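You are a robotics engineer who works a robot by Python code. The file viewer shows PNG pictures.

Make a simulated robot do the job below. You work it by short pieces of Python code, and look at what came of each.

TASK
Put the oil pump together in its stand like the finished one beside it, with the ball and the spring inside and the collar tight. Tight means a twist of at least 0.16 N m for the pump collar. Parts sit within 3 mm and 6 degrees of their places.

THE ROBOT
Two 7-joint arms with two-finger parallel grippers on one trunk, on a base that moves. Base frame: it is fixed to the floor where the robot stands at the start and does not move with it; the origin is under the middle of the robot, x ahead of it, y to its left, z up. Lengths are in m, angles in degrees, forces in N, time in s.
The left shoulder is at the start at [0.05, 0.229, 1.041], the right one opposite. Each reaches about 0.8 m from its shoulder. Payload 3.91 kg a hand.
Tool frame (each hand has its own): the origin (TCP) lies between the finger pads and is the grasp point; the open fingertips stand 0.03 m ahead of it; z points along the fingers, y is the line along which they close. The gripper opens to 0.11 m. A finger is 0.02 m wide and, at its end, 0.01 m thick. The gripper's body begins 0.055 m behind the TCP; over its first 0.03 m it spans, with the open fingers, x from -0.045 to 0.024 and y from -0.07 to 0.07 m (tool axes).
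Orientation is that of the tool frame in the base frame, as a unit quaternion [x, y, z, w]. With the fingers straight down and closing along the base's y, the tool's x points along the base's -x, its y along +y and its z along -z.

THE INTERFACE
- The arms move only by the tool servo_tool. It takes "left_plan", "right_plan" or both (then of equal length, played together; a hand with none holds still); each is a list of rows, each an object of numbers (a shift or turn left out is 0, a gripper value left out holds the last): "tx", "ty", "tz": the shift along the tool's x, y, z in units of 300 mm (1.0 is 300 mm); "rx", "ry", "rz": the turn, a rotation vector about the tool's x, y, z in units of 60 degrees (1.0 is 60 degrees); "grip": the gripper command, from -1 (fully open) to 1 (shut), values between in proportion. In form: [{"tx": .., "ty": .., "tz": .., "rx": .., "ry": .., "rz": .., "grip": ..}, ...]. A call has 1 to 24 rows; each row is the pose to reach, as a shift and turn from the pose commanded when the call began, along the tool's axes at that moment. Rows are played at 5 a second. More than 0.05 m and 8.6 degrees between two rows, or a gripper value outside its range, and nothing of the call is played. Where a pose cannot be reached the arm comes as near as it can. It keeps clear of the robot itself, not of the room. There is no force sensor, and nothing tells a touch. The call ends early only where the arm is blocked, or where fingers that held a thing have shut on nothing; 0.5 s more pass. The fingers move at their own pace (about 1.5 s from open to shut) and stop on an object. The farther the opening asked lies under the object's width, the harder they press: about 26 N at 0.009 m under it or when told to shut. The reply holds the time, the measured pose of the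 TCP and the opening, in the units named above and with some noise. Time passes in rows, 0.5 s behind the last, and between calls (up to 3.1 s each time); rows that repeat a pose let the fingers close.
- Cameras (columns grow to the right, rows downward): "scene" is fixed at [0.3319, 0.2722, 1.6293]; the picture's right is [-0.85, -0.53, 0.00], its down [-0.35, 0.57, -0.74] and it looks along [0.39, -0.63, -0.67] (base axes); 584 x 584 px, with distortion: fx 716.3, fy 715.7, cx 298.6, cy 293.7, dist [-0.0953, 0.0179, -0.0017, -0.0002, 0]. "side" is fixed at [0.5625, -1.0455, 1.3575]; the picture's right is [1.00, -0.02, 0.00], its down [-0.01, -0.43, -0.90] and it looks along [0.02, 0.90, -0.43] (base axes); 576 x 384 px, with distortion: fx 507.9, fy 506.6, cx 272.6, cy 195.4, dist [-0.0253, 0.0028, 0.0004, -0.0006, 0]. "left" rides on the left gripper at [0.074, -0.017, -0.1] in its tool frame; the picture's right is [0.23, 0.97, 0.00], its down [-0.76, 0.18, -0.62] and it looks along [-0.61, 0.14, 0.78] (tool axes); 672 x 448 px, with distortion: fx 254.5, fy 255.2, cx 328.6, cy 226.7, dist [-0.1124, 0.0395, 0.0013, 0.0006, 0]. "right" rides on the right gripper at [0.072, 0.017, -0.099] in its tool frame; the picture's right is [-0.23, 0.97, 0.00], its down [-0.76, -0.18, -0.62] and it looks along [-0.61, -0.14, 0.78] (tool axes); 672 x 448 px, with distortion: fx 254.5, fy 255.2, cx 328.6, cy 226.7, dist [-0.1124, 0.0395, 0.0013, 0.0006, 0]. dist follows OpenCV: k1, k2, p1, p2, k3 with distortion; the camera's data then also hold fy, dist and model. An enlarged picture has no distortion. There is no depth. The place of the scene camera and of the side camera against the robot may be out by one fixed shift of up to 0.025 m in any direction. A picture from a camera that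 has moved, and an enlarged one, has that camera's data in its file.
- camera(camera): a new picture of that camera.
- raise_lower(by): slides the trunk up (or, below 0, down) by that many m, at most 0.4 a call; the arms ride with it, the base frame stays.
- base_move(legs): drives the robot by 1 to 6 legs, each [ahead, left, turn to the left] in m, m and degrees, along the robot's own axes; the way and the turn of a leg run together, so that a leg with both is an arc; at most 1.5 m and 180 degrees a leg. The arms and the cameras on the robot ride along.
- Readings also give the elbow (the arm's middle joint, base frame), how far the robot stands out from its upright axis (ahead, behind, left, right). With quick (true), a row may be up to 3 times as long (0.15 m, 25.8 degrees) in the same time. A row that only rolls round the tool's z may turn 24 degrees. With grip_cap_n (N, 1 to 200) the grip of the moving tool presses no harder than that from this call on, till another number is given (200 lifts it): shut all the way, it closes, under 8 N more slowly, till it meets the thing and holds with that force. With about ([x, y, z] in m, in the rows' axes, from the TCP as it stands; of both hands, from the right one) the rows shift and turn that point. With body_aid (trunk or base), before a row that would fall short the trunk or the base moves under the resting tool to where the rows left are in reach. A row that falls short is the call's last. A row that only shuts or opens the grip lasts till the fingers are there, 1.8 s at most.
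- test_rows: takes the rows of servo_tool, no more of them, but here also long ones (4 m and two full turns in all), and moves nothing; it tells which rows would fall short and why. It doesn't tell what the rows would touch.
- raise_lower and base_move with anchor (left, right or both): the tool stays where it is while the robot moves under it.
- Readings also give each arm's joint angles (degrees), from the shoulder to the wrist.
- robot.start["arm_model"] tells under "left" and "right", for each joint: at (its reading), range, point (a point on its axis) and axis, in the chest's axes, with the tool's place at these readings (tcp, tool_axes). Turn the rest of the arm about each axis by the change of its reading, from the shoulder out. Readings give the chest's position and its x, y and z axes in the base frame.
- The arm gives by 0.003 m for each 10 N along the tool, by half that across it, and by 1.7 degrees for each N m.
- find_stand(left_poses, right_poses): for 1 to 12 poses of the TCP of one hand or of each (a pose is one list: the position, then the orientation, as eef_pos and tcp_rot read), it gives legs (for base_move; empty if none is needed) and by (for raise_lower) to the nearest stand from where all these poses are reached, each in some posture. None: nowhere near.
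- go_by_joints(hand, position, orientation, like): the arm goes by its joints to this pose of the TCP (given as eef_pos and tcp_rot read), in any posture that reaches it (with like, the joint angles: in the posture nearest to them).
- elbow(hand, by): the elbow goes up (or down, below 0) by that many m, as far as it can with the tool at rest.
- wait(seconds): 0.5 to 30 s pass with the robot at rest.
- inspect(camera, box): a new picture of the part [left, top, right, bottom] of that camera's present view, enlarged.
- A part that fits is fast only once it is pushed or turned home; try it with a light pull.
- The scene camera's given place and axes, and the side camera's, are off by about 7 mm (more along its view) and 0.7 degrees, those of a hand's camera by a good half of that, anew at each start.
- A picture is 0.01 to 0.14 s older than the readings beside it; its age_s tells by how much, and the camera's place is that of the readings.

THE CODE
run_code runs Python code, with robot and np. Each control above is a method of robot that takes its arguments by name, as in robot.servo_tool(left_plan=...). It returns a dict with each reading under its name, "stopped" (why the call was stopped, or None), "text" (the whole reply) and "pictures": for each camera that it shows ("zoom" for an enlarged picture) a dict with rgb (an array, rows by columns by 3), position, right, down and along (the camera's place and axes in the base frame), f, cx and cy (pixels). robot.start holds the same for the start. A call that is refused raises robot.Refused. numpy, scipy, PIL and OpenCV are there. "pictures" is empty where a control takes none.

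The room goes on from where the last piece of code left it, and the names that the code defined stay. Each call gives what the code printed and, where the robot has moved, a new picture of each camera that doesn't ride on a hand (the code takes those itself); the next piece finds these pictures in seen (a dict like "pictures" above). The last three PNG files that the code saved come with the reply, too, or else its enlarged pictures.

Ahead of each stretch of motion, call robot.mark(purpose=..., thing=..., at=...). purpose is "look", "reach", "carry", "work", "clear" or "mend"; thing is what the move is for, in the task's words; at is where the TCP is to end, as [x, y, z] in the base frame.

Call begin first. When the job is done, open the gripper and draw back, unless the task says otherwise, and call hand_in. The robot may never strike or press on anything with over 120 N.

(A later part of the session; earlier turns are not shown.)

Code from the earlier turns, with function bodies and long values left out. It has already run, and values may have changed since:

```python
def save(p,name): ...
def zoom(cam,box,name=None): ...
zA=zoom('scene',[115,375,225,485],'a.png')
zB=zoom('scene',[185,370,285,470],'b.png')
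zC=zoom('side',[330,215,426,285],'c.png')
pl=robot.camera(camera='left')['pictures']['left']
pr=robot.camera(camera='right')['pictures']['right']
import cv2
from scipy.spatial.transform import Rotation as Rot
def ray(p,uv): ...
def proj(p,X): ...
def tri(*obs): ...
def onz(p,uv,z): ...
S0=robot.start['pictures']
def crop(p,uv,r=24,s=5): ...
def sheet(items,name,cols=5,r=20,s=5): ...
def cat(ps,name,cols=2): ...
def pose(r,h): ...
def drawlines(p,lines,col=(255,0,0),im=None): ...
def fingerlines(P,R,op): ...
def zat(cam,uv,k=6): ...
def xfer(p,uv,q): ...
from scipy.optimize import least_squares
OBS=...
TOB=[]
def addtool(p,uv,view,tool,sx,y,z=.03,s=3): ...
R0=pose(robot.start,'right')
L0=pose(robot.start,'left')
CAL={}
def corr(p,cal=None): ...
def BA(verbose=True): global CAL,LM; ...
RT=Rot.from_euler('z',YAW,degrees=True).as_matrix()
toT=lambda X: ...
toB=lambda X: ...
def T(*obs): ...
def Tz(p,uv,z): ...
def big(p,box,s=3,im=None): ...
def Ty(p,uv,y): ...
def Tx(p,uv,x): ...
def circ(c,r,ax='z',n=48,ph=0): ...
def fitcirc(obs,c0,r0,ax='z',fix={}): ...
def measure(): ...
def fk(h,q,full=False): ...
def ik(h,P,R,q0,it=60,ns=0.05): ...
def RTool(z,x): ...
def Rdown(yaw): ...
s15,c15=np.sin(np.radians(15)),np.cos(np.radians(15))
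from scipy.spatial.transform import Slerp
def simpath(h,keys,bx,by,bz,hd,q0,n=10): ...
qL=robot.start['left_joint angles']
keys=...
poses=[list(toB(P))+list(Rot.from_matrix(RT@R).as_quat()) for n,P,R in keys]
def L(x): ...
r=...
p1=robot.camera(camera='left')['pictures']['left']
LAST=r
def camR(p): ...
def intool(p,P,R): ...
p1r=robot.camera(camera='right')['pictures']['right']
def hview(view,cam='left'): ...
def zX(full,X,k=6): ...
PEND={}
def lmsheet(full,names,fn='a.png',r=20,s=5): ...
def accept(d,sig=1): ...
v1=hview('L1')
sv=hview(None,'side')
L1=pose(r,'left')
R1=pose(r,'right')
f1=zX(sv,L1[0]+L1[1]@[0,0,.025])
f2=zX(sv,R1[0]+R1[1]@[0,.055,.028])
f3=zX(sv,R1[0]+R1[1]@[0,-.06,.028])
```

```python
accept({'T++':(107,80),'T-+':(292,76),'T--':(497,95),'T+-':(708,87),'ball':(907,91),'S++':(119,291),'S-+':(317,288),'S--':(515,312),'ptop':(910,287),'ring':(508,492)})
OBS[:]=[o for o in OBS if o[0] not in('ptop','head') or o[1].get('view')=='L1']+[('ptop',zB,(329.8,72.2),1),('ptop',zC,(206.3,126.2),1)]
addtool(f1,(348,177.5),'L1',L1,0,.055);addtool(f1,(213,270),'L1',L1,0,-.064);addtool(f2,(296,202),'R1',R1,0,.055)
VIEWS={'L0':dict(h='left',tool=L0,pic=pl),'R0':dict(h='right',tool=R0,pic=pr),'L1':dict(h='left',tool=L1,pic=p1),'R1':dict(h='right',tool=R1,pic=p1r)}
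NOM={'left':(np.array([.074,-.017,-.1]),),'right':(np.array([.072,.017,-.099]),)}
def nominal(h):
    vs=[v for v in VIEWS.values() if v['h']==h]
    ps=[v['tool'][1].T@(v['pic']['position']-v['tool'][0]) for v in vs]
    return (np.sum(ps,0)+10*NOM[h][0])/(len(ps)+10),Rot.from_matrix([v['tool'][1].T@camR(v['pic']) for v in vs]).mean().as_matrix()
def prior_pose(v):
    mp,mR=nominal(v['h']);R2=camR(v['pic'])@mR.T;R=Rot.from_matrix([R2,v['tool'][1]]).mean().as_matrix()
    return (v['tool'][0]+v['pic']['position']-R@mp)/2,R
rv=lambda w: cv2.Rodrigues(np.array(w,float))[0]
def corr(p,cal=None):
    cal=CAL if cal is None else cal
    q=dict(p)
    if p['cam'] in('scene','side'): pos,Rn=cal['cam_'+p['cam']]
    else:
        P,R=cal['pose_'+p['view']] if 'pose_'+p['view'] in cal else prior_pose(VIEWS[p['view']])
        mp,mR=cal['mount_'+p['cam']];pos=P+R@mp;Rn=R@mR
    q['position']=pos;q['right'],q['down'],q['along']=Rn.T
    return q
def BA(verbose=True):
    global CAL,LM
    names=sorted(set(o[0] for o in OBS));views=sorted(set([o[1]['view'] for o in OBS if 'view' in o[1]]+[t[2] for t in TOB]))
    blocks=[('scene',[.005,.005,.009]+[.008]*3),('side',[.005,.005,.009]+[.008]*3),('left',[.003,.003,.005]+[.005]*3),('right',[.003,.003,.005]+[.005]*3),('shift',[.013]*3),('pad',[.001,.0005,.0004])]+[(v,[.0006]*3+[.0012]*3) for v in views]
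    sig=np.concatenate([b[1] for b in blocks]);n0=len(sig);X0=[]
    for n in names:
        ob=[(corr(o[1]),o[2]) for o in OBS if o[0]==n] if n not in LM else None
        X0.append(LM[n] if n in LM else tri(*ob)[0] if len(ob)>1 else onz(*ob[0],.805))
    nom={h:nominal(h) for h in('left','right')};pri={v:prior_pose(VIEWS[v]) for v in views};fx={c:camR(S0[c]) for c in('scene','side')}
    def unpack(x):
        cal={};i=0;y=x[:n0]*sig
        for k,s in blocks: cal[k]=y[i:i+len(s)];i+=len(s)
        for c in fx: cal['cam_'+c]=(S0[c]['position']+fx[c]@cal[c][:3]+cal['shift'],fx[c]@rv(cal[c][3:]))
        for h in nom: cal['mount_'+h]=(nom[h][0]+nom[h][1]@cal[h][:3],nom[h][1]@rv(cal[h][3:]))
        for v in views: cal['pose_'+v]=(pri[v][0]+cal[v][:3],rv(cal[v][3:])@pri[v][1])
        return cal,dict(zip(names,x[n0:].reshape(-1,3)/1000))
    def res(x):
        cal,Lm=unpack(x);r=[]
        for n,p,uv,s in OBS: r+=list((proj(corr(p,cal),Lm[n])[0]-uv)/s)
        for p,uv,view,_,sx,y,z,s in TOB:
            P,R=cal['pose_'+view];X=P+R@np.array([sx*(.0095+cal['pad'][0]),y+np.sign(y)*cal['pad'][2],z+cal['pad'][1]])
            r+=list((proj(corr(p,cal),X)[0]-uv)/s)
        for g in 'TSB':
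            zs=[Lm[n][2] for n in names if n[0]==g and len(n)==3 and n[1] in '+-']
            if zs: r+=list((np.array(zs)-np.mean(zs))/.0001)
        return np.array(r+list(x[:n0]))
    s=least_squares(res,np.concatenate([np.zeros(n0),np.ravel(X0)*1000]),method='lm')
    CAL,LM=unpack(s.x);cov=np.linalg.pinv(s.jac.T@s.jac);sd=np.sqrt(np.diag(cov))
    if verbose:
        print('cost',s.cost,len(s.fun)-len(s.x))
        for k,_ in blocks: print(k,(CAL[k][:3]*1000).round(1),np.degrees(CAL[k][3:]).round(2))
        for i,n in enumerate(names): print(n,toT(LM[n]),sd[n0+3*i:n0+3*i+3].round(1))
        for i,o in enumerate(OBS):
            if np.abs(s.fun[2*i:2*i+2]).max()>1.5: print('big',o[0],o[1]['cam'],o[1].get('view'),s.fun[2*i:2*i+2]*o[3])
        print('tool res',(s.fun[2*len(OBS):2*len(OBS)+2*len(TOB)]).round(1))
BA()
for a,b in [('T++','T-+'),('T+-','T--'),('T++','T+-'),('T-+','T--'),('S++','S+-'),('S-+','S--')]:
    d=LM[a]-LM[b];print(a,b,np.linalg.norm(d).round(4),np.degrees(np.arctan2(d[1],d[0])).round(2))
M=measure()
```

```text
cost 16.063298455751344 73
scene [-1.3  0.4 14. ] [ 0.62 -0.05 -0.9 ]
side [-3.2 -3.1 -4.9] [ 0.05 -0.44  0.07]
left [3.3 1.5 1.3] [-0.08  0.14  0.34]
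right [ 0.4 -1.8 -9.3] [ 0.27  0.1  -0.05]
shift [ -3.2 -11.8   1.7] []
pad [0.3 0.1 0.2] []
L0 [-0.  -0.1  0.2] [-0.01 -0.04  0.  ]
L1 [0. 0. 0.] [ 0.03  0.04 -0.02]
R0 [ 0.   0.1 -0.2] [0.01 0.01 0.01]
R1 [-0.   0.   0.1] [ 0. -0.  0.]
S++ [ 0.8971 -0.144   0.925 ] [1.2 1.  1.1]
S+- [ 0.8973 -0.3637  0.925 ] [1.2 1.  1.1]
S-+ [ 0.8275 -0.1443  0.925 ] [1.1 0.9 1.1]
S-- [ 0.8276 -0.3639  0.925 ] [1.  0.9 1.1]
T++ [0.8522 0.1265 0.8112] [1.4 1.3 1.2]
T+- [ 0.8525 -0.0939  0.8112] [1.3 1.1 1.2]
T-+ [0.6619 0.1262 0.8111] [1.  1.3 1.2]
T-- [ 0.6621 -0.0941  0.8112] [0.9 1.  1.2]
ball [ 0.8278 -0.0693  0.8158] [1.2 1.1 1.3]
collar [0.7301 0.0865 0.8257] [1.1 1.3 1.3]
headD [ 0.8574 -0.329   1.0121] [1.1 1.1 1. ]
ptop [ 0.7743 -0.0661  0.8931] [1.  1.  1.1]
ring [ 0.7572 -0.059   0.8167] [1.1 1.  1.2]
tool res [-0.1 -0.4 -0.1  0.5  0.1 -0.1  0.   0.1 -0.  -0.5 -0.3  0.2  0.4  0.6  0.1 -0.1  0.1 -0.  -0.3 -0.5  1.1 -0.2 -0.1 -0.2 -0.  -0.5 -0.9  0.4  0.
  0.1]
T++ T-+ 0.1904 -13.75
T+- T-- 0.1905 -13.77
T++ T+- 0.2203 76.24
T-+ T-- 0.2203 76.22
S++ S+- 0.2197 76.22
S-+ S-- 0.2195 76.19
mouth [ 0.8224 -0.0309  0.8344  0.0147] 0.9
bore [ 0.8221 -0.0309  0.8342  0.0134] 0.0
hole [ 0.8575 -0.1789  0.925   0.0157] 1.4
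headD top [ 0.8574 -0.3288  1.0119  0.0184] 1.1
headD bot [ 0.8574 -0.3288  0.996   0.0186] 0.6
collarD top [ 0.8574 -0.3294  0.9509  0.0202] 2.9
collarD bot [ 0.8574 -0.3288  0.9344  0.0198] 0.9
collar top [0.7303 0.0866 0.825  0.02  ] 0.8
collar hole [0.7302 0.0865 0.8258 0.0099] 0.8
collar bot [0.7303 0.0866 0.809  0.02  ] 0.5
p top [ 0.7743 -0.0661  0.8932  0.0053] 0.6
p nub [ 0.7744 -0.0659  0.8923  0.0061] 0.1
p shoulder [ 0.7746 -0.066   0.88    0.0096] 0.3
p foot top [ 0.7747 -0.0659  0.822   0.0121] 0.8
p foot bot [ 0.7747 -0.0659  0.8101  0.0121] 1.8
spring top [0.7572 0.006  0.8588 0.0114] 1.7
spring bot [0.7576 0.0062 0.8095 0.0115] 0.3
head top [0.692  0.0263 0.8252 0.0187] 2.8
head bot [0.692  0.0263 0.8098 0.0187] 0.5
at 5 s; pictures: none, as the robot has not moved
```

```python
YAW=-13.78;RT=Rot.from_euler('z',YAW,degrees=True).as_matrix()
import io,contextlib
with contextlib.redirect_stdout(io.StringIO()): M=measure()
P_,R_=CAL['pose_L1'];CMD=[toT(P_),RT.T@R_];GRIP=-1.;HIST=[]
gv=lambda op: float(np.clip(1-2*op/.11,-1,1))
def mkrows(poses,grips=None):
    rows=[]
    for i,(P,R) in enumerate(poses):
        t=CMD[1].T@(np.array(P)-CMD[0])/.3;w=np.degrees(Rot.from_matrix(CMD[1].T@R).as_rotvec())/60
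        row=dict(tx=t[0],ty=t[1],tz=t[2],rx=w[0],ry=w[1],rz=w[2])
        if grips is not None and grips[i] is not None: row['grip']=grips[i]
        rows.append({k:float(v) for k,v in row.items()})
    return rows
def path(way,v=.04,w=7.5,blend=.25,nmin=2):
    # way: list of (P,R); corners are rounded, the pace eases in and out
    Ps=np.array([CMD[0]]+[np.array(p,float) for p,_ in way]);Rs=Rot.from_matrix([CMD[1]]+[R for _,R in way])
    d=np.maximum(np.maximum(np.linalg.norm(np.diff(Ps,axis=0),axis=1)/v,np.degrees((Rs[:-1].inv()*Rs[1:]).magnitude())/w),1e-6)
    s=np.r_[0,np.cumsum(d)];sl=Slerp(s,Rs)
    lin=lambda u:(np.array([np.interp(u,s,Ps[:,k]) for k in range(3)]),sl(np.clip(u,0,s[-1])))
    def at(u):
        for i in range(1,len(s)-1):
            b=blend*2*min(d[i-1],d[i])*.9
            if abs(u-s[i])<b:
                t=(u-s[i]+b)/(2*b);A=lin(s[i]-b+b*t);B=lin(s[i]+b*t)
                return A[0]*(1-t)+B[0]*t,Slerp([0,1],Rot.concatenate([A[1],B[1]]))(t)
        return lin(u)
    n=max(nmin,int(np.ceil(s[-1]+1.4)));k=np.arange(n)+.5;sp=np.minimum(1,np.minimum(k,n-k)/1.4);u=np.cumsum(sp)/sp.sum()*s[-1]
    return [(p,r.as_matrix()) for p,r in map(at,u)]
def state(r=None):
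    r=r or LAST;P,R=pose(r,'left');P=toT(P);R=RT.T@R
    print('t',r['time'],'stop',r['stopped'],'TCP',P.round(4),'err mm',((P-CMD[0])*1000).round(1),'deg',np.degrees(Rot.from_matrix(R@CMD[1].T).as_rotvec()).round(2),'open',r['left_opening'],'q',r['left_joint angles'],'elbow',toT(r['left_elbow']).round(2),'chest z',r['chest position'][2])
def play(poses,grips=None,test=True,**kw):
    global LAST,GRIP
    for i in range(0,len(poses),24):
        ps=poses[i:i+24];gs=None if grips is None else grips[i:i+24];rows=mkrows(ps,gs)
        r=robot.servo_tool(left_plan=rows,**kw);LAST=r
        CMD[0],CMD[1]=np.array(ps[-1][0],float),np.array(ps[-1][1])
        if gs is not None and any(g is not None for g in gs): GRIP=[g for g in gs if g is not None][-1]
        HIST.append((CMD[0].copy(),CMD[1].copy(),r));state(r)
        if r['stopped']: print(r['text']);raise RuntimeError('stopped')
    return r
def move(way,op=None,**kw):
    pk={k:kw.pop(k) for k in('v','w','blend','nmin') if k in kw};ps=path(way,**pk)
    return play(ps,None if op is None else [gv(op)]*len(ps),**kw)
def grip(op,**kw): return play([(CMD[0],CMD[1])],[gv(op)],**kw)
def check(way,**pk):
    ps=path(way,**pk);k=max(1,int(np.ceil(len(ps)/24)));ps=ps[::-1][::k][::-1]
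    print(len(ps)*k,'rows:',robot.test_rows(left_plan=mkrows(ps))['text'])
def hview(view,cam='left'):
    p=robot.camera(camera=cam)['pictures'][cam];p['cam']=cam
    if cam in('left','right'):
        p.update(view=view,tool=pose(LAST,cam));VIEWS[view]=dict(h=cam,tool=p['tool'],pic=p,cmd=(CMD[0].copy(),CMD[1].copy()),op=LAST[cam+'_opening'])
    return p
Rpick=RTool((-s15,0,-c15),(0,1,0));hexc=np.array([M['mouth'][0],M['mouth'][1]+.0142+.0088,M['mouth'][2]])
Ppick=hexc-Rpick[:,2]*.020;Ppre=Ppick-Rpick[:,2]*.055
way=[(Ppre-Rpick[:,2]*.05,Rpick),(Ppre,Rpick)]
print(Ppick,Ppre);check(way)
```

```text
[ 0.8275 -0.0086  0.8537] [ 0.8417 -0.0086  0.9068]
15 rows: every row is in reach
at 5 s; pictures: scene, side
```

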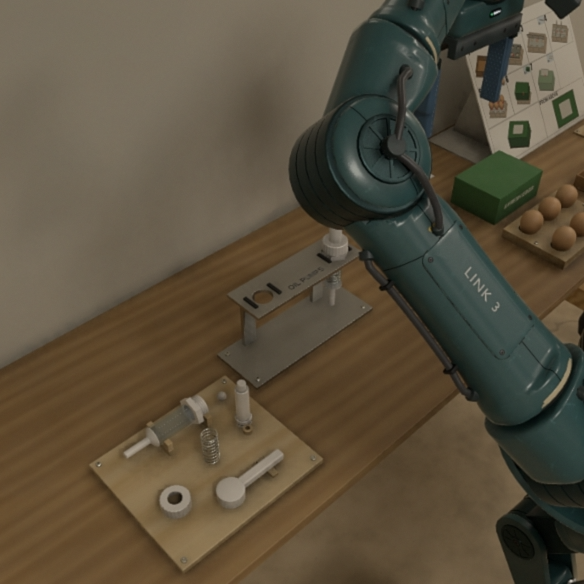

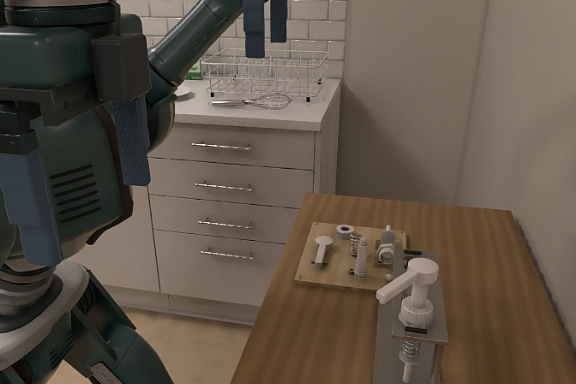

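```python
robot.mark(purpose='reach',thing='pump body',at=L(toB(Ppick)))
move(way,op=.056)
v2=hview('L2');save(v2,'b.png')
lmsheet(v2,['T++','T-+','T--','T+-','ball','S++','S-+','ptop','ring'],r=50,s=2)
sv=hview(None,'side');cv=hview(None,'scene');P,R=prior_pose(VIEWS['L2'])
f1=zX(sv,P+R@[0,0,.03]);f2=zX(cv,P+R@[0,0,.03])
cat([drawlines(corr(f),fingerlines(P,R,LAST['left_opening'])) for f in(f1,f2)],'c.png')
```

```text
t 8.9 stop None TCP [ 0.8421 -0.0094  0.9083] err mm [ 0.4 -0.8  1.5] deg [ 0.21  0.17 -0.01] open 0.0555 q [91.3, 38.0, -101.2, 58.4, 101.5, -95.9, -69.9] elbow [0.6  0.07 1.13] chest z 1.1312
at 9 s; pictures: scene, side, b.png, a.png, c.png
```

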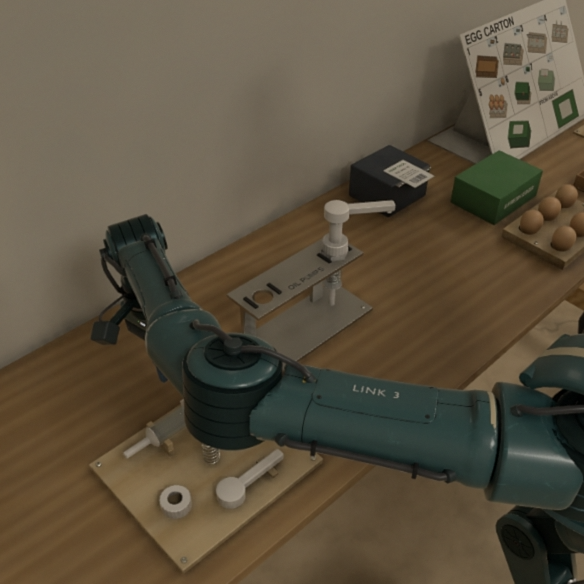

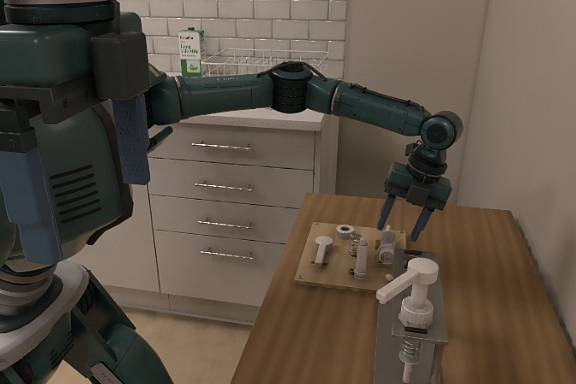

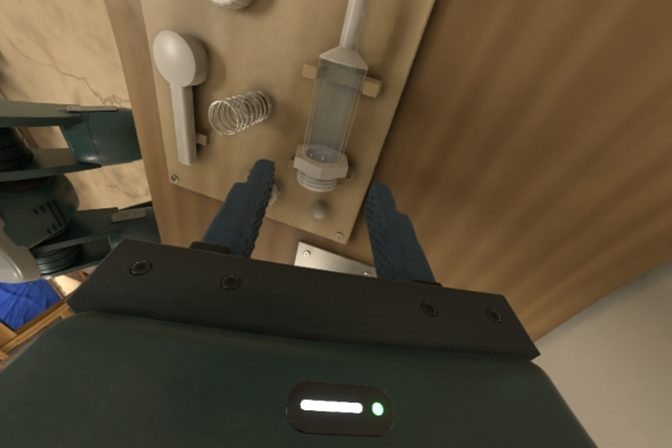

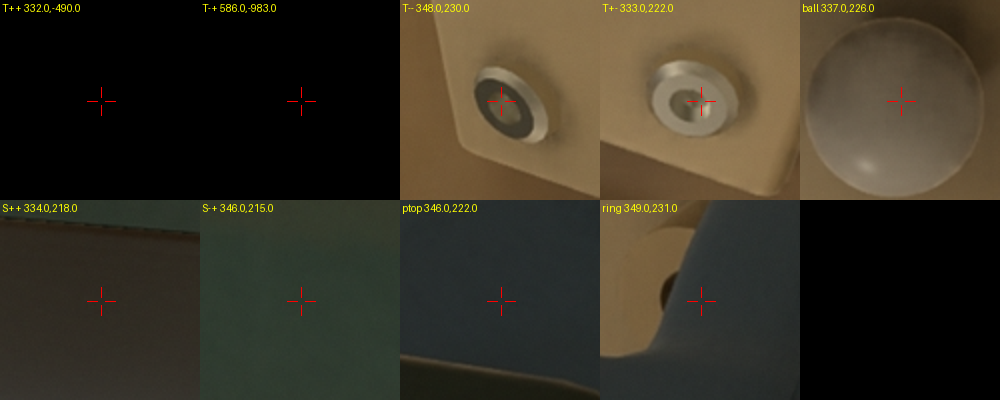

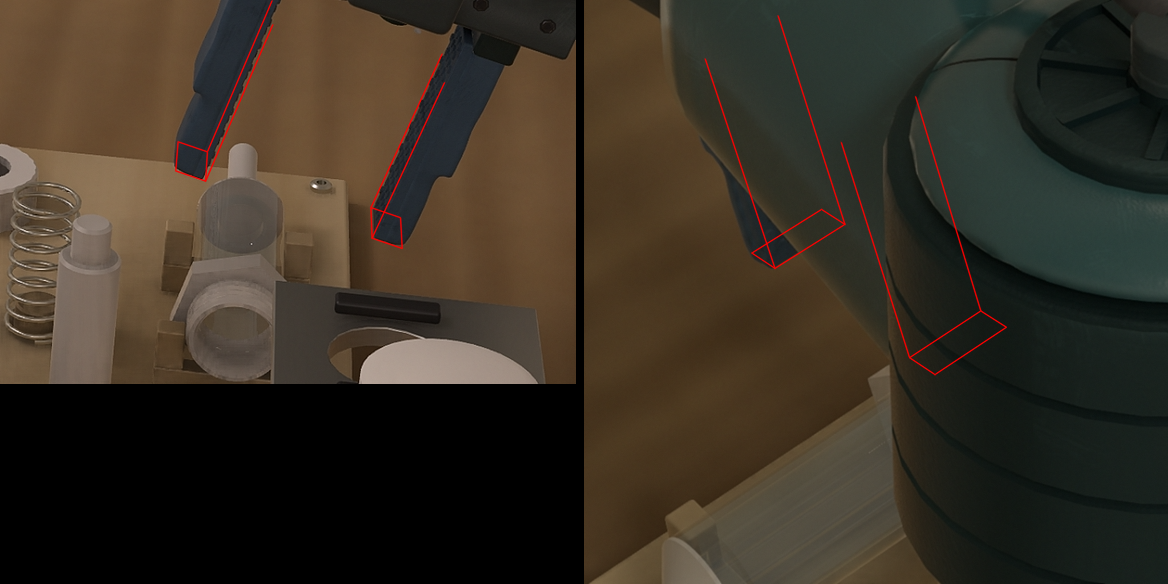

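```python
accept({'T--':(505,108),'T+-':(689,105),'ball':(895,106)},1.3)
g1=zX(v2,toB((.8224,-.015,.84)));g2=zX(v2,toB((.8224,.045,.834)));g3=zX(v2,P+R@[0,-.028,.025]);g4=zX(v2,P+R@[0,.028,.025])
hexl=lambda: [circ((M['mouth'][0],M['mouth'][1]+dy,M['mouth'][2]),.022,'y',6,15) for dy in(.0141,.0221)]
cat([drawlines(corr(g1),hexl()),g2,drawlines(corr(g3),fingerlines(P,R,.0555)),drawlines(corr(g4),fingerlines(P,R,.0555))],'a.png')
cat([np.array(big(f1,(160,120,240,200),6)),np.array(big(f1,(350,180,430,260),6))],'b.png')
cat([np.array(big(g1,(140,60,540,400),2))],'c.png',1)
```

```text
at 9 s; pictures: a.png, b.png, c.png
```

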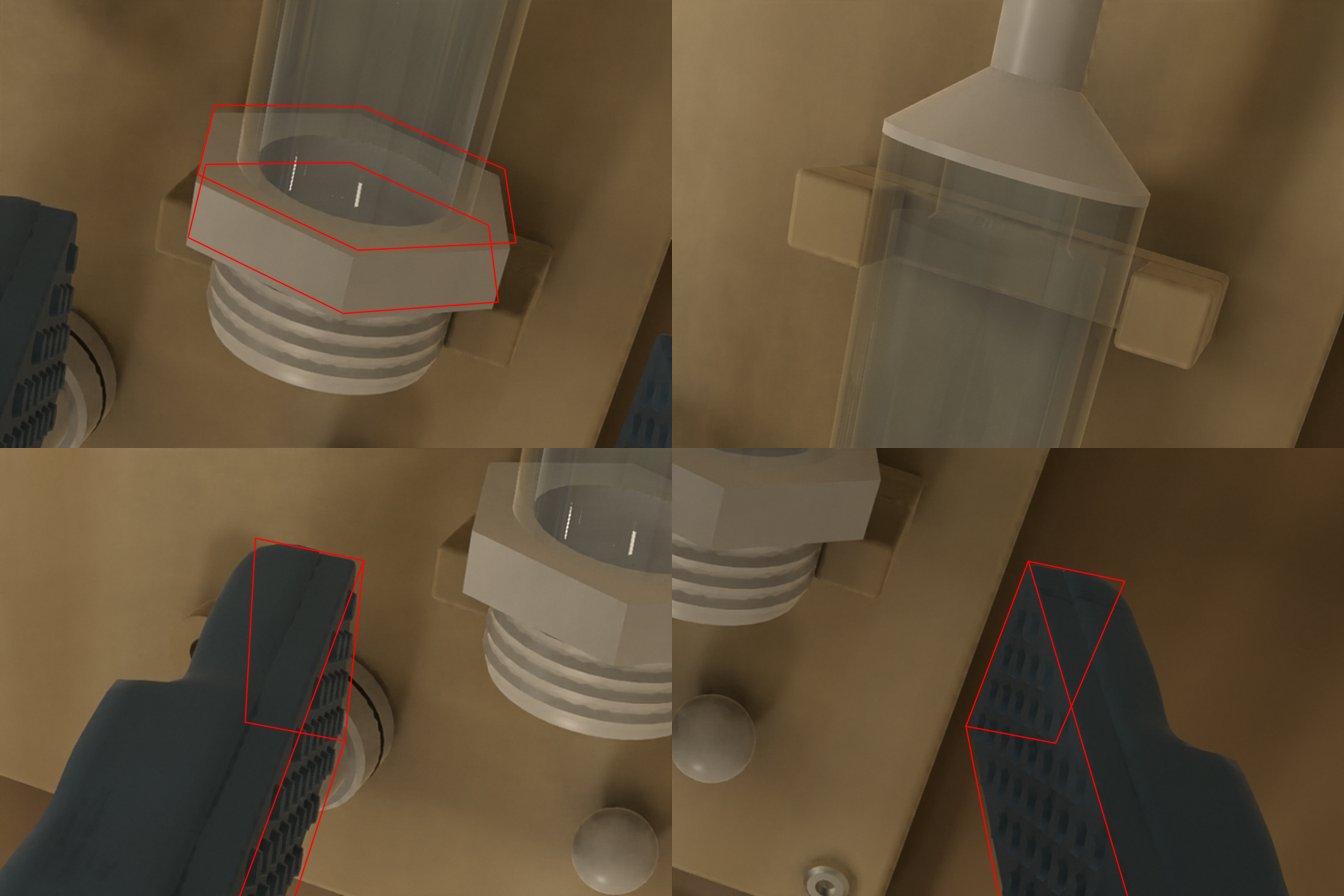

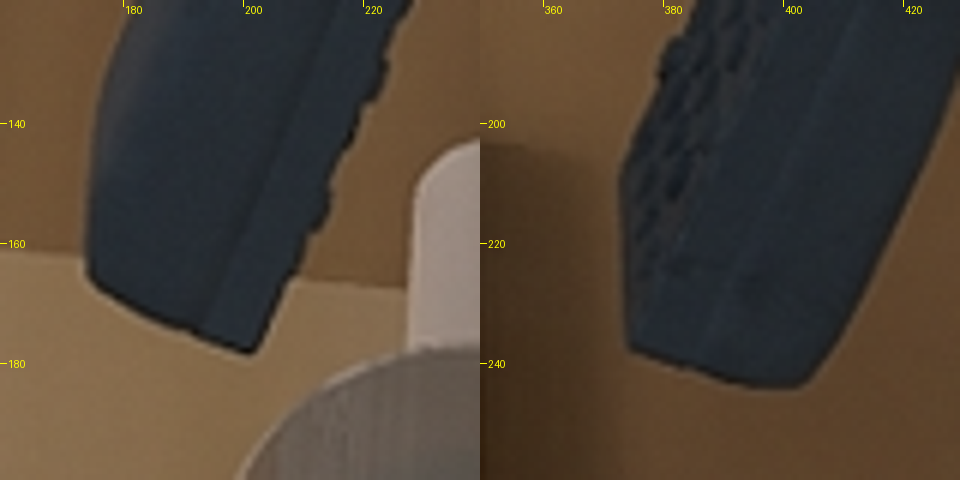

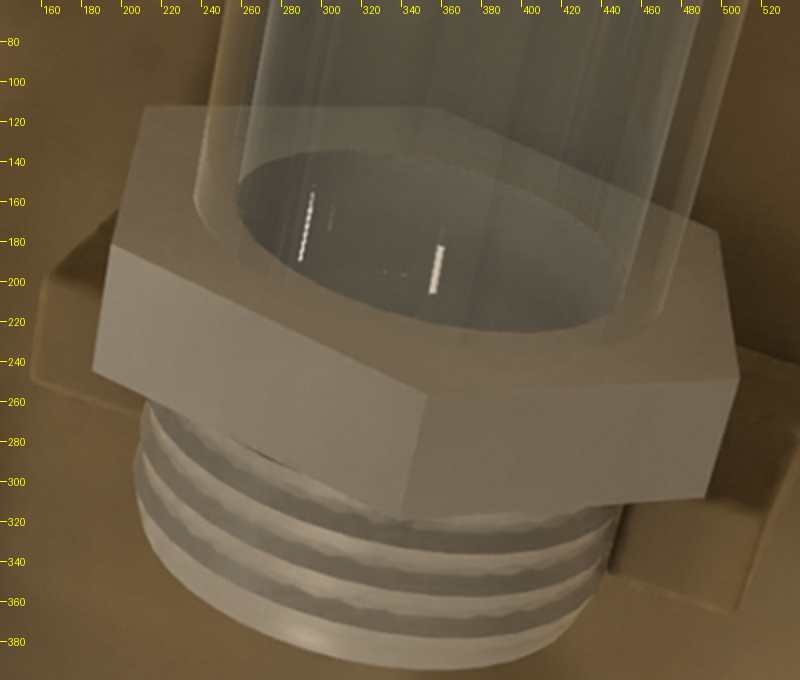

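```python
OBS+= [('hAb',zA,(376.3,132.7),1),('hAb',zC,(360.5,154.5),1),('hAb',g1,(352.5,256),1.3),('hBb',zA,(428,192),1),('hBb',zC,(299,162),1),('hBb',g1,(195,181),1.3),
('hBt',zA,(452,175),1),('hBt',zC,(297.7,173.5),1),('hBt',g1,(185.5,244),1.3),('postc',zA,(306,354),1.5),('postc',zC,(274,133.5),1.5),('postc',g2,(116,246),2.5)]
o=.0555/2
for p,uv,sx,y,s in [(g3,(359,113),1,-o,3),(g4,(359,115),1,o,3),(g4,(295,280),-1,o,3),(f1,(201.7,178.8),-1,-o,1.2),(f1,(374,237.3),-1,o,1.2),(f1,(372.3,208),1,o,1.5)]: addtool(p,uv,'L2',None,sx,y,s=s)
BA()
with contextlib.redirect_stdout(io.StringIO()): M=measure()
def truepose(v): P,R=CAL['pose_'+v];return toT(P),RT.T@R
P,R=truepose('L2');print('true-cmd',(P-CMD[0])*1000,np.degrees(Rot.from_matrix(R@CMD[1].T).as_rotvec()))
yb=(toT(LM['hAb'])[1]+toT(LM['hBb'])[1])/2
H=np.array([Ty(g1,uv,yb) for uv in [(509,248),(352.5,256),(195,181),(212,112),(358,112),(498.5,175)]]);c=H.mean(0)
print(c,np.degrees(np.arctan2(H[:,2]-c[2],H[:,0]-c[0]))%60,np.linalg.norm(H-c,axis=1),M['mouth'])
print('post edge',Tz(g1,(160,196),c[2]-.0013),Tz(g1,(524,313),c[2]-.0013))
print('cone',Tz(g2,(210,125),c[2]),Tz(g2,(478,197),c[2]),'barrel',Tz(g1,(236,158),c[2]),Tz(g1,(471,215),c[2]),'bore',Tz(g1,(258,157),c[2]),Tz(g1,(451,205),c[2]))
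```

```text
cost 21.53390722143859 103
scene [-1.9  0.2 14.3] [ 0.64  0.04 -0.93]
side [-3.6 -2.9 -5. ] [ 0.09 -0.46  0.1 ]
left [3.4 1.5 0.1] [-0.04  0.09  0.33]
right [  0.6  -1.7 -10.3] [ 0.27  0.03 -0.06]
shift [ -2.7 -11.7   1.2] []
pad [0.4 0.1 0.6] []
L0 [-0.  -0.1  0.2] [-0.01 -0.04  0.  ]
L1 [ 0.2 -0.  -0.2] [ 0.02  0.04 -0.04]
L2 [-0.1  0.2  0.2] [-0.   -0.01  0.01]
R0 [ 0.   0.1 -0.2] [0.01 0.01 0.  ]
R1 [-0.1 -0.1 -0.1] [-0.  0.  0.]
S++ [ 0.8966 -0.1453  0.9252] [0.6 0.5 0.7]
S+- [ 0.8967 -0.365   0.9252] [0.7 0.7 0.7]
S-+ [ 0.8271 -0.1455  0.9252] [0.5 0.5 0.7]
S-- [ 0.827  -0.3651  0.9252] [0.6 0.6 0.7]
T++ [0.8519 0.1251 0.8116] [0.7 0.7 0.7]
T+- [ 0.8518 -0.0951  0.8116] [0.6 0.5 0.7]
T-+ [0.6618 0.1251 0.8116] [0.6 0.6 0.7]
T-- [ 0.6618 -0.0951  0.8116] [0.5 0.5 0.7]
ball [ 0.8274 -0.0705  0.8161] [0.5 0.5 0.8]
collar [0.7299 0.0853 0.8261] [0.7 0.7 0.9]
hAb [ 0.8276 -0.01    0.856 ] [0.5 0.5 0.7]
hBb [ 0.8064 -0.0101  0.8502] [0.5 0.5 0.7]
hBt [ 0.8064 -0.0181  0.8502] [0.5 0.5 0.7]
headD [ 0.857  -0.3302  1.0121] [0.7 0.8 0.8]
postc [0.7973 0.0379 0.8337] [0.6 0.6 0.8]
ptop [ 0.774  -0.0673  0.8933] [0.5 0.5 0.7]
ring [ 0.7569 -0.0602  0.817 ] [0.5 0.5 0.8]
tool res [-0.2 -0.4 -0.   0.6  0.1 -0.2  0.   0.2 -0.1 -0.3 -0.1  0.2  0.2  0.7 -0.1  0.1 -0.2  0.  -0.6 -0.3  1.   0.  -0.1  0.   0.2 -0.4 -1.   0.6  0.1
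 -0.2 -0.4 -0.  -0.2  0.1  0.5 -0.7  1.5  0.5 -0.3  0.1  0.1 -0.6]
true-cmd [ 0.7237 -1.3718  1.2495] [0.1687 0.132  0.0146]
[ 0.8219 -0.01    0.8347] [14.9793 15.1276 14.6913 14.748  14.8433 15.1233] [0.0219 0.0219 0.0219 0.0218 0.0221 0.0219] [ 0.822  -0.0322  0.8347  0.0147]
post edge [ 0.7969 -0.0213  0.8335] [ 0.8467 -0.0208  0.8335]
cone [0.8064 0.0519 0.8348] [0.8371 0.0526 0.8348] barrel [ 0.8064 -0.0125  0.8348] [ 0.8369 -0.01    0.8348] bore [ 0.8092 -0.0115  0.8348] [ 0.8342 -0.0095  0.8348]
at 9 s; pictures: none, as the robot has not moved
```

```python
def rebase(v): CMD[0],CMD[1]=truepose(v)
rebase('L2')
hexc=np.array([.8219,-.0097,.8347]);Ppick=hexc-Rpick[:,2]*.020
robot.mark(purpose='reach',thing='pump body',at=L(toB(Ppick)))
move([(Ppick,Rpick)],v=.016)
v3=hview('L3');g1=zX(v3,toB(hexc),3)
sv=hview(None,'side');f1=zX(sv,toB(hexc))
cat([g1,f1],'a.png')
```

```text
t 10.2 stop None TCP [ 0.826  -0.01    0.8542] err mm [-1.1 -0.3  0.2] deg [-0.25 -0.05  0.05] open 0.0555 q [85.6, 40.0, -101.0, 62.0, 99.3, -89.8, -68.5] elbow [0.6  0.08 1.11] chest z 1.1313
at 10 s; pictures: scene, side, a.png
```

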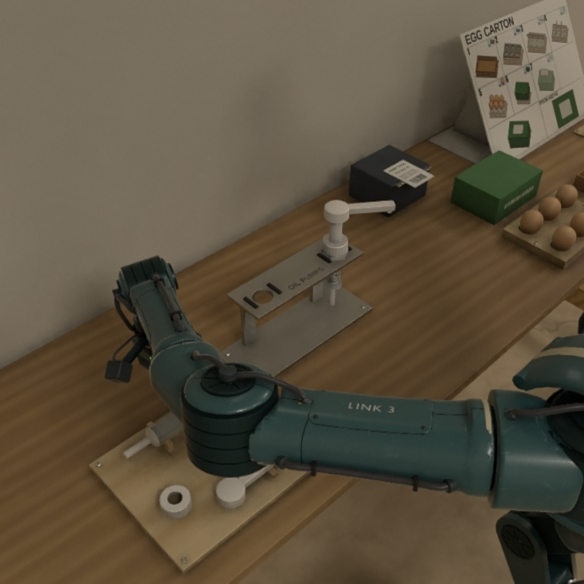

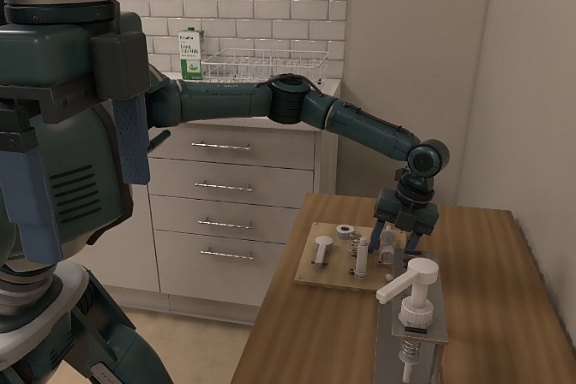

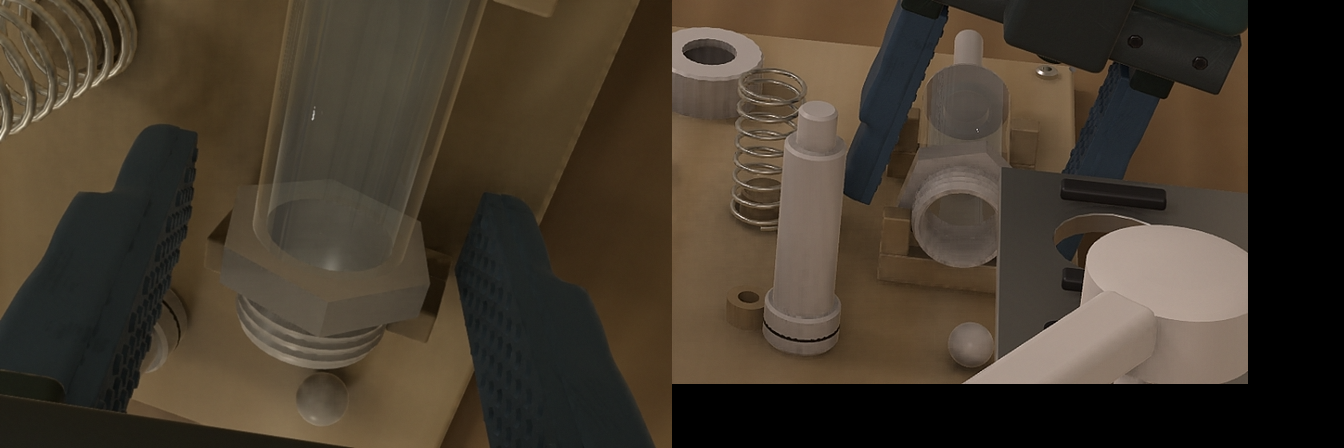

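```python
def locate(view,obs,srot=.0012,spos=.0008,verbose=True):
    # obs: (point in bench axes, picture, uv, sigma)
    P0,R0_=prior_pose(VIEWS[view]);cal=dict(CAL)
    def res(x):
        cal['pose_'+view]=(P0+x[:3]*spos,rv(x[3:]*srot)@R0_)
        return np.r_[np.ravel([(proj(corr(p,cal),toB(X))[0]-uv)/s for X,p,uv,s in obs]),x]
    s=least_squares(res,np.zeros(6));res(s.x);CAL['pose_'+view]=cal['pose_'+view]
    P,R=truepose(view);c=VIEWS[view]['cmd']
    if verbose: print(view,'true',P.round(4),'true-cmd',((P-c[0])*1000).round(2),np.degrees(Rot.from_matrix(R@c[1].T).as_rotvec()).round(2),'res',s.fun.round(1))
    return P,R
hx=lambda a,y=-.010: np.array([.8219+.0219*np.cos(np.radians(a+14.9)),y,.8347+.0219*np.sin(np.radians(a+14.9))])
P,R=locate('L3',[(hx(0),g1,(429,287),1),(hx(60),g1,(329,303),1),(hx(120),g1,(223,246),1),(hx(180),g1,(239,187),1),(hx(240),g1,(331,179),1),(toT(LM['ball']),g1,(321.5,398),1)])
edge=(P+R@[-.01,.02,.02])[1];print('finger edge',edge)
if edge>-.0206:
    grip(0,grip_cap_n=22)
    v4=hview('L4');g1=zX(v4,toB(hexc),3);save(g1,'a.png')
```

```text
L3 true [ 0.8278 -0.0094  0.854 ] true-cmd [0.71 0.32 0.02] [-0.27 -0.09  0.1 ] res [ 0.5 -2.3 -1.3  0.1  0.9  1.  -0.8 -0.2  0.8  0.4  0.6  1.   1.4  1.  -0.7 -0.1 -0.   0.6]
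finger edge -0.01946818355039165
t 11.4 stop None TCP [ 0.826  -0.0102  0.8543] err mm [-1.1 -0.5  0.3] deg [-0.31 -0.31 -0.01] open 0.0375 q [85.6, 40.0, -101.0, 62.0, 99.3, -89.8, -68.5] elbow [0.6  0.08 1.11] chest z 1.1312
at 11 s; pictures: scene, side, a.png
```

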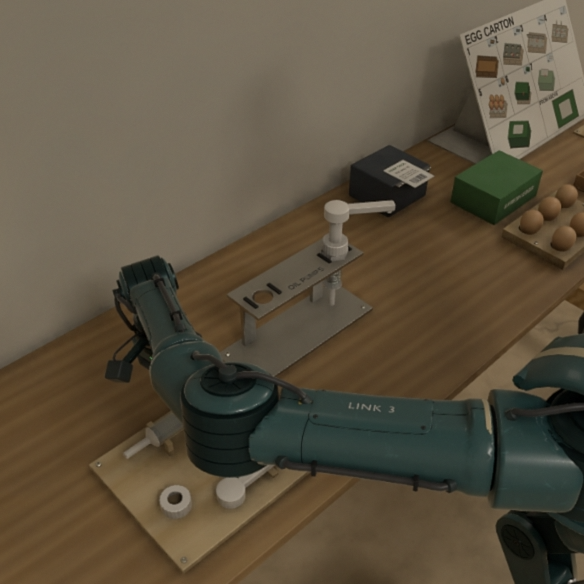

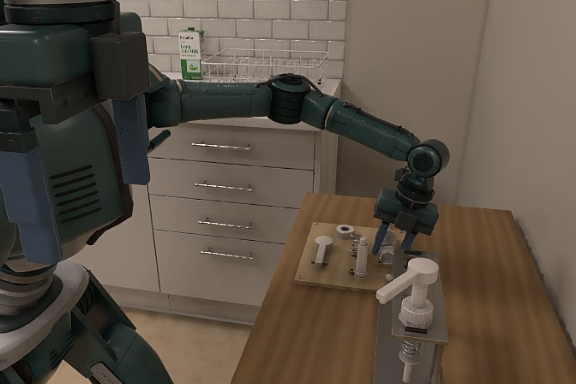

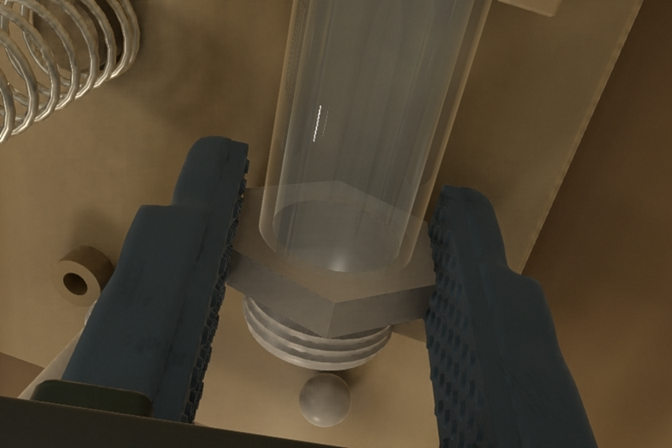

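```python
def boxpts(lo,hi,d=.004):
    ax=[np.linspace(a,b,max(2,int((b-a)/d)+1)) for a,b in zip(lo,hi)];G=np.stack(np.meshgrid(*ax,indexing='ij'),-1).reshape(-1,3)
    return G[((np.abs(G-lo)<1e-9)|(np.abs(G-hi)<1e-9)).any(1)]
def handpts(op):
    o=op/2
    return {'fing':np.vstack([boxpts((-.01,o,0),(.01,o+.01,.03)),boxpts((-.01,-o-.01,0),(.01,-o,.03)),boxpts((-.011,o,-.055),(.011,o+.018,0)),boxpts((-.011,-o-.018,-.055),(.011,-o,0))]),
            'palm':boxpts((-.045,-.07,-.11),(.024,.07,-.055),.006),'cam':boxpts((.05,-.048,-.14),(.112,.012,-.078),.008),'wrist':boxpts((-.04,-.04,-.23),(.04,.04,-.11),.01)}
def dbox(lo,hi):
    lo=np.array(lo);hi=np.array(hi)
    def f(X):
        q=np.maximum(lo-X,X-hi);return np.linalg.norm(np.maximum(q,0),axis=1)+np.minimum(q.max(1),0)
    return f
def dcyl(x,y,r,z0,z1):
    def f(X):
        q=np.stack([np.hypot(X[:,0]-x,X[:,1]-y)-r,np.maximum(z0-X[:,2],X[:,2]-z1)],1);return np.linalg.norm(np.maximum(q,0),axis=1)+np.minimum(q.max(1),0)
    return f
WORLD={'table':dbox((.606,-2,.7),(1.12,.31,.798)),'tray':dbox((.652,-.105,.79),(.862,.135,.809)),'plate':dbox((.827,-.365,.919),(.897,-.145,.9252)),'bar':dbox((.843,-.1605,.92),(.871,-.154,.9292)),'bar2':dbox((.843,-.206,.92),(.871,-.1995,.9292)),
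'done':dcyl(.857,-.33,.022,.8,1.012),'piston':dcyl(.774,-.0673,.0097,.8,.8933),'spring':dcyl(.757,.005,.0115,.8,.86),'collar':dcyl(.73,.0853,.02,.8,.826),'head':dcyl(.692,.025,.0185,.8,.826),'spout':dbox((.684,-.065,.8),(.699,.025,.826)),'ball':dcyl(.8274,-.0705,.007,.8,.823),
'cradle':dbox((.797,-.029,.8),(.847,-.021,.8335)),'cradle2':dbox((.797,.038,.8),(.847,.046,.8335)),'wall':dbox((1.12,-2,0),(1.3,1,2))}
def clear(way,op,held=None,lim=.03,**pk):
    ps=path(way,**{**pk,'v':pk.get('v',.04)/3,'w':pk.get('w',7.5)/3});H=handpts(op);out={}
    if held is not None: H['held']=held
    for i,(P,R) in enumerate(ps):
        for k,X in H.items():
            Y=X@R.T+P
            for n,f in WORLD.items():
                d=f(Y).min()
                if d<out.get((k,n),(lim,))[0]: out[(k,n)]=(d,round((i+1)/len(ps),2))
    print({f'{a}-{b}':(round(float(d)*1000,1),t) for (a,b),(d,t) in out.items()})
HOLE=M['hole'][:3].copy();print(HOLE)
Rpl=RTool((1,0,0),(0,0,-1));Pover=np.array([HOLE[0]-.02,HOLE[1],HOLE[2]+.121])
bodypts=np.vstack([boxpts((-.023,-.015,.005),(.065,.015,.035)),boxpts((.065,-.005,.015),(.107,.005,.025))])
sl=Slerp([0,1],Rot.from_matrix([Rpick,Rpl]))
way=[(Ppick+[0,0,.045],Rpick),(np.array([.83,-.05,1.02]),sl(.5).as_matrix()),(Pover+[0,.01,.02],sl(.97).as_matrix()),(Pover,Rpl)]
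clear(way,.038,bodypts);check(way);check(way+[(Pover-[0,0,.106],Rpl)])
```

```text
[ 0.857  -0.1801  0.9252]
{'fing-table': (24.2, 0.02), 'fing-tray': (13.2, 0.02), 'fing-spring': (23.1, 0.02), 'fing-cradle': (1.3, 0.02), 'held-table': (23.0, 0.02), 'held-tray': (12.0, 0.02), 'held-cradle': (-3.7, 0.02), 'held-cradle2': (-2.7, 0.02), 'held-plate': (14.0, 1.0), 'held-bar': (17.7, 1.0), 'held-bar2': (17.5, 1.0)}
20 rows: every row is in reach
23 rows: every row is in reach
at 11 s; pictures: scene, side
```

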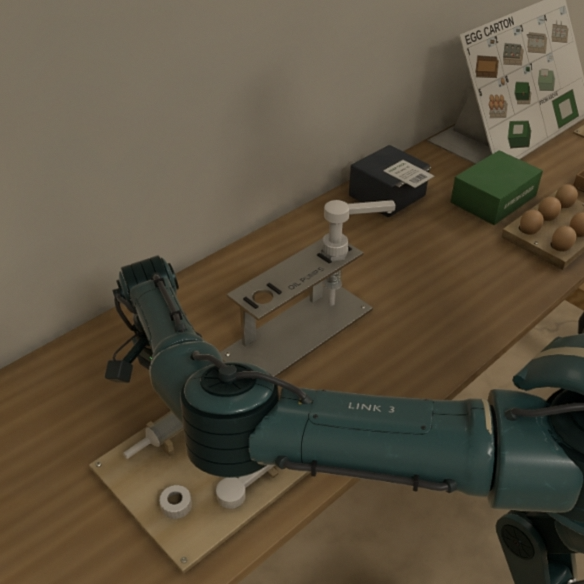

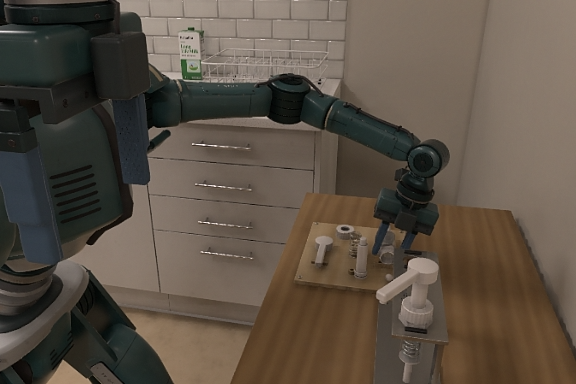

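```python
robot.mark(purpose='carry',thing='pump body',at=L(toB(Pover-[0,0,.106])))
way[0]=(Ppick+[0,0,.055],Rpick)
print(len(path(way,v=.028)))
move(way,v=.028)
v5=hview('L5');save(v5,'a.png')
sv=hview(None,'side');cv=hview(None,'scene');P,R=prior_pose(VIEWS['L5'])
f1=zX(sv,P+R@[.05,0,.02],3.5);f2=zX(cv,P+R@[.05,0,.02],4.5)
cat([f1,f2],'b.png')
```

```text
21
t 13.3 stop stopped in row 7 (left hand): the held thing left the tool; the commanded pose is now the measured one TCP [ 0.8271 -0.028   0.9616] err mm [ -9.9 152.1 -84.6] deg [ 46.95  60.59 -60.99] open 0.0 q [92.9, 57.9, -92.2, 86.1, 102.6, -76.3, -45.9] elbow [0.53 0.15 1.14] chest z 1.1328
time: 13.3
left_eef_pos: [0.7966, -0.2242, 0.9616]
left_tcp_rot: [0.679, 0.718, -0.092, 0.124]
left_opening: 0.0
left_joint angles: [92.9, 57.9, -92.2, 86.1, 102.6, -76.3, -45.9]
left_elbow: [0.5494, 0.0197, 1.1414]
right_eef_pos: [0.4361, -0.7372, 1.2278]
right_tcp_rot: [0.124, 0.992, 0.001, 0.001]
right_opening: 0.1099
right_joint angles: [-4.1, 128.6, 41.0, 109.0, -40.7, 103.1, -138.8]
right_elbow: [0.1765, -0.8582, 1.3372]
left joints allow a turn about the tool's z of: [120.0, -220.0]
trunk travel left (down, up): [-0.352, 0.151]
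robot x, y, heading: [0.2111, -0.3903, -14.3]
stands out: [0.582, 0.295, 0.542, 0.538]
chest position: [0.2086, -0.3897, 1.1328]
chest axes: [[0.9697, -0.2442, -0.0001], [0.2442, 0.9697, 0.0], [0.0001, -0.0001, 1.0]]
stopped in row 7 (left hand): the held thing left the tool; the commanded pose is now the measured one
Traceback (most recent call last):
  File "code27", line 5, in <module>
    move(way,v=.028)
    ~~~~^^^^^^^^^^^^
  File "code20", line 45, in move
    return play(ps,None if op is None else [gv(op)]*len(ps),**kw)
  File "code20", line 41, in play
    if r['stopped']: print(r['text']);raise RuntimeError('stopped')
                                      ^^^^^^^^^^^^^^^^^^^^^^^^^^^^^
RuntimeError: stopped
at 13 s; pictures: scene, side
```

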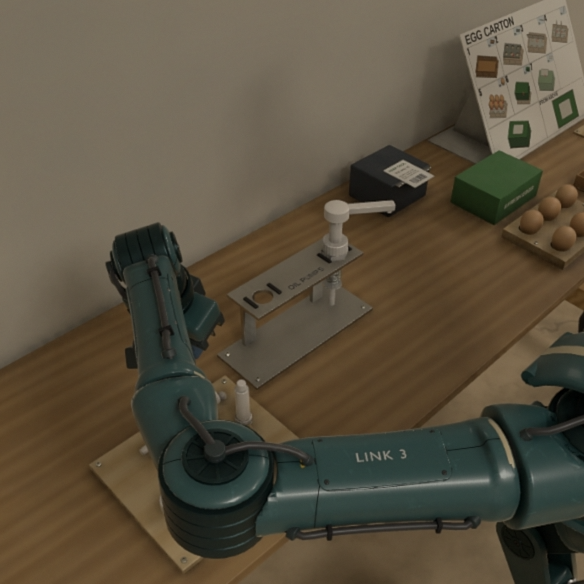

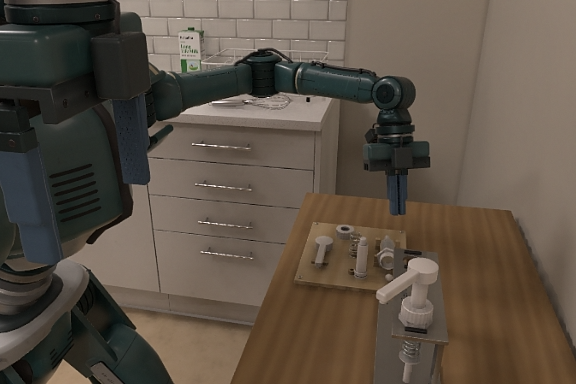

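```python
P,R=pose(LAST,'left');CMD[0],CMD[1]=toT(P),RT.T@R
v5=hview('L5');save(v5,'a.png')
sv=hview(None,'side');cv=hview(None,'scene')
f1=zX(sv,toB((.81,0,.83)),6);g1=zX(v5,toB((.82,.02,.83)),3)
cat([f1,g1],'b.png')
```

```text
at 13 s; pictures: a.png, b.png
```

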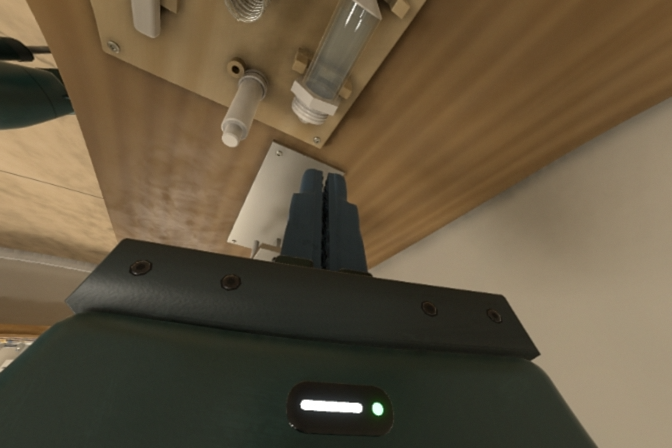

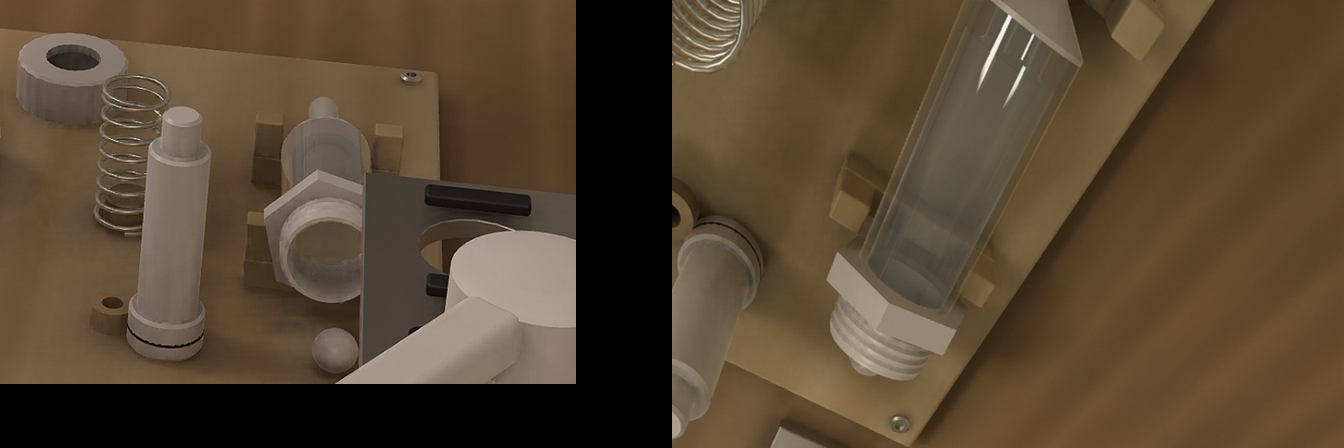

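```python
lmsheet(v5,['T--','T+-','ptop','ring'],r=50,s=2)
g1=zX(v5,toB((.822,-.042,.838)),6);g2=zX(v5,toB((.822,.02,.83)),6)
cat([np.array(big(g1,(120,20,540,440),2)),np.array(big(f1,(230,80,420,384),3))],'b.png')
save(g2,'c.png')
```

```text
at 13 s; pictures: a.png, b.png, c.png
```

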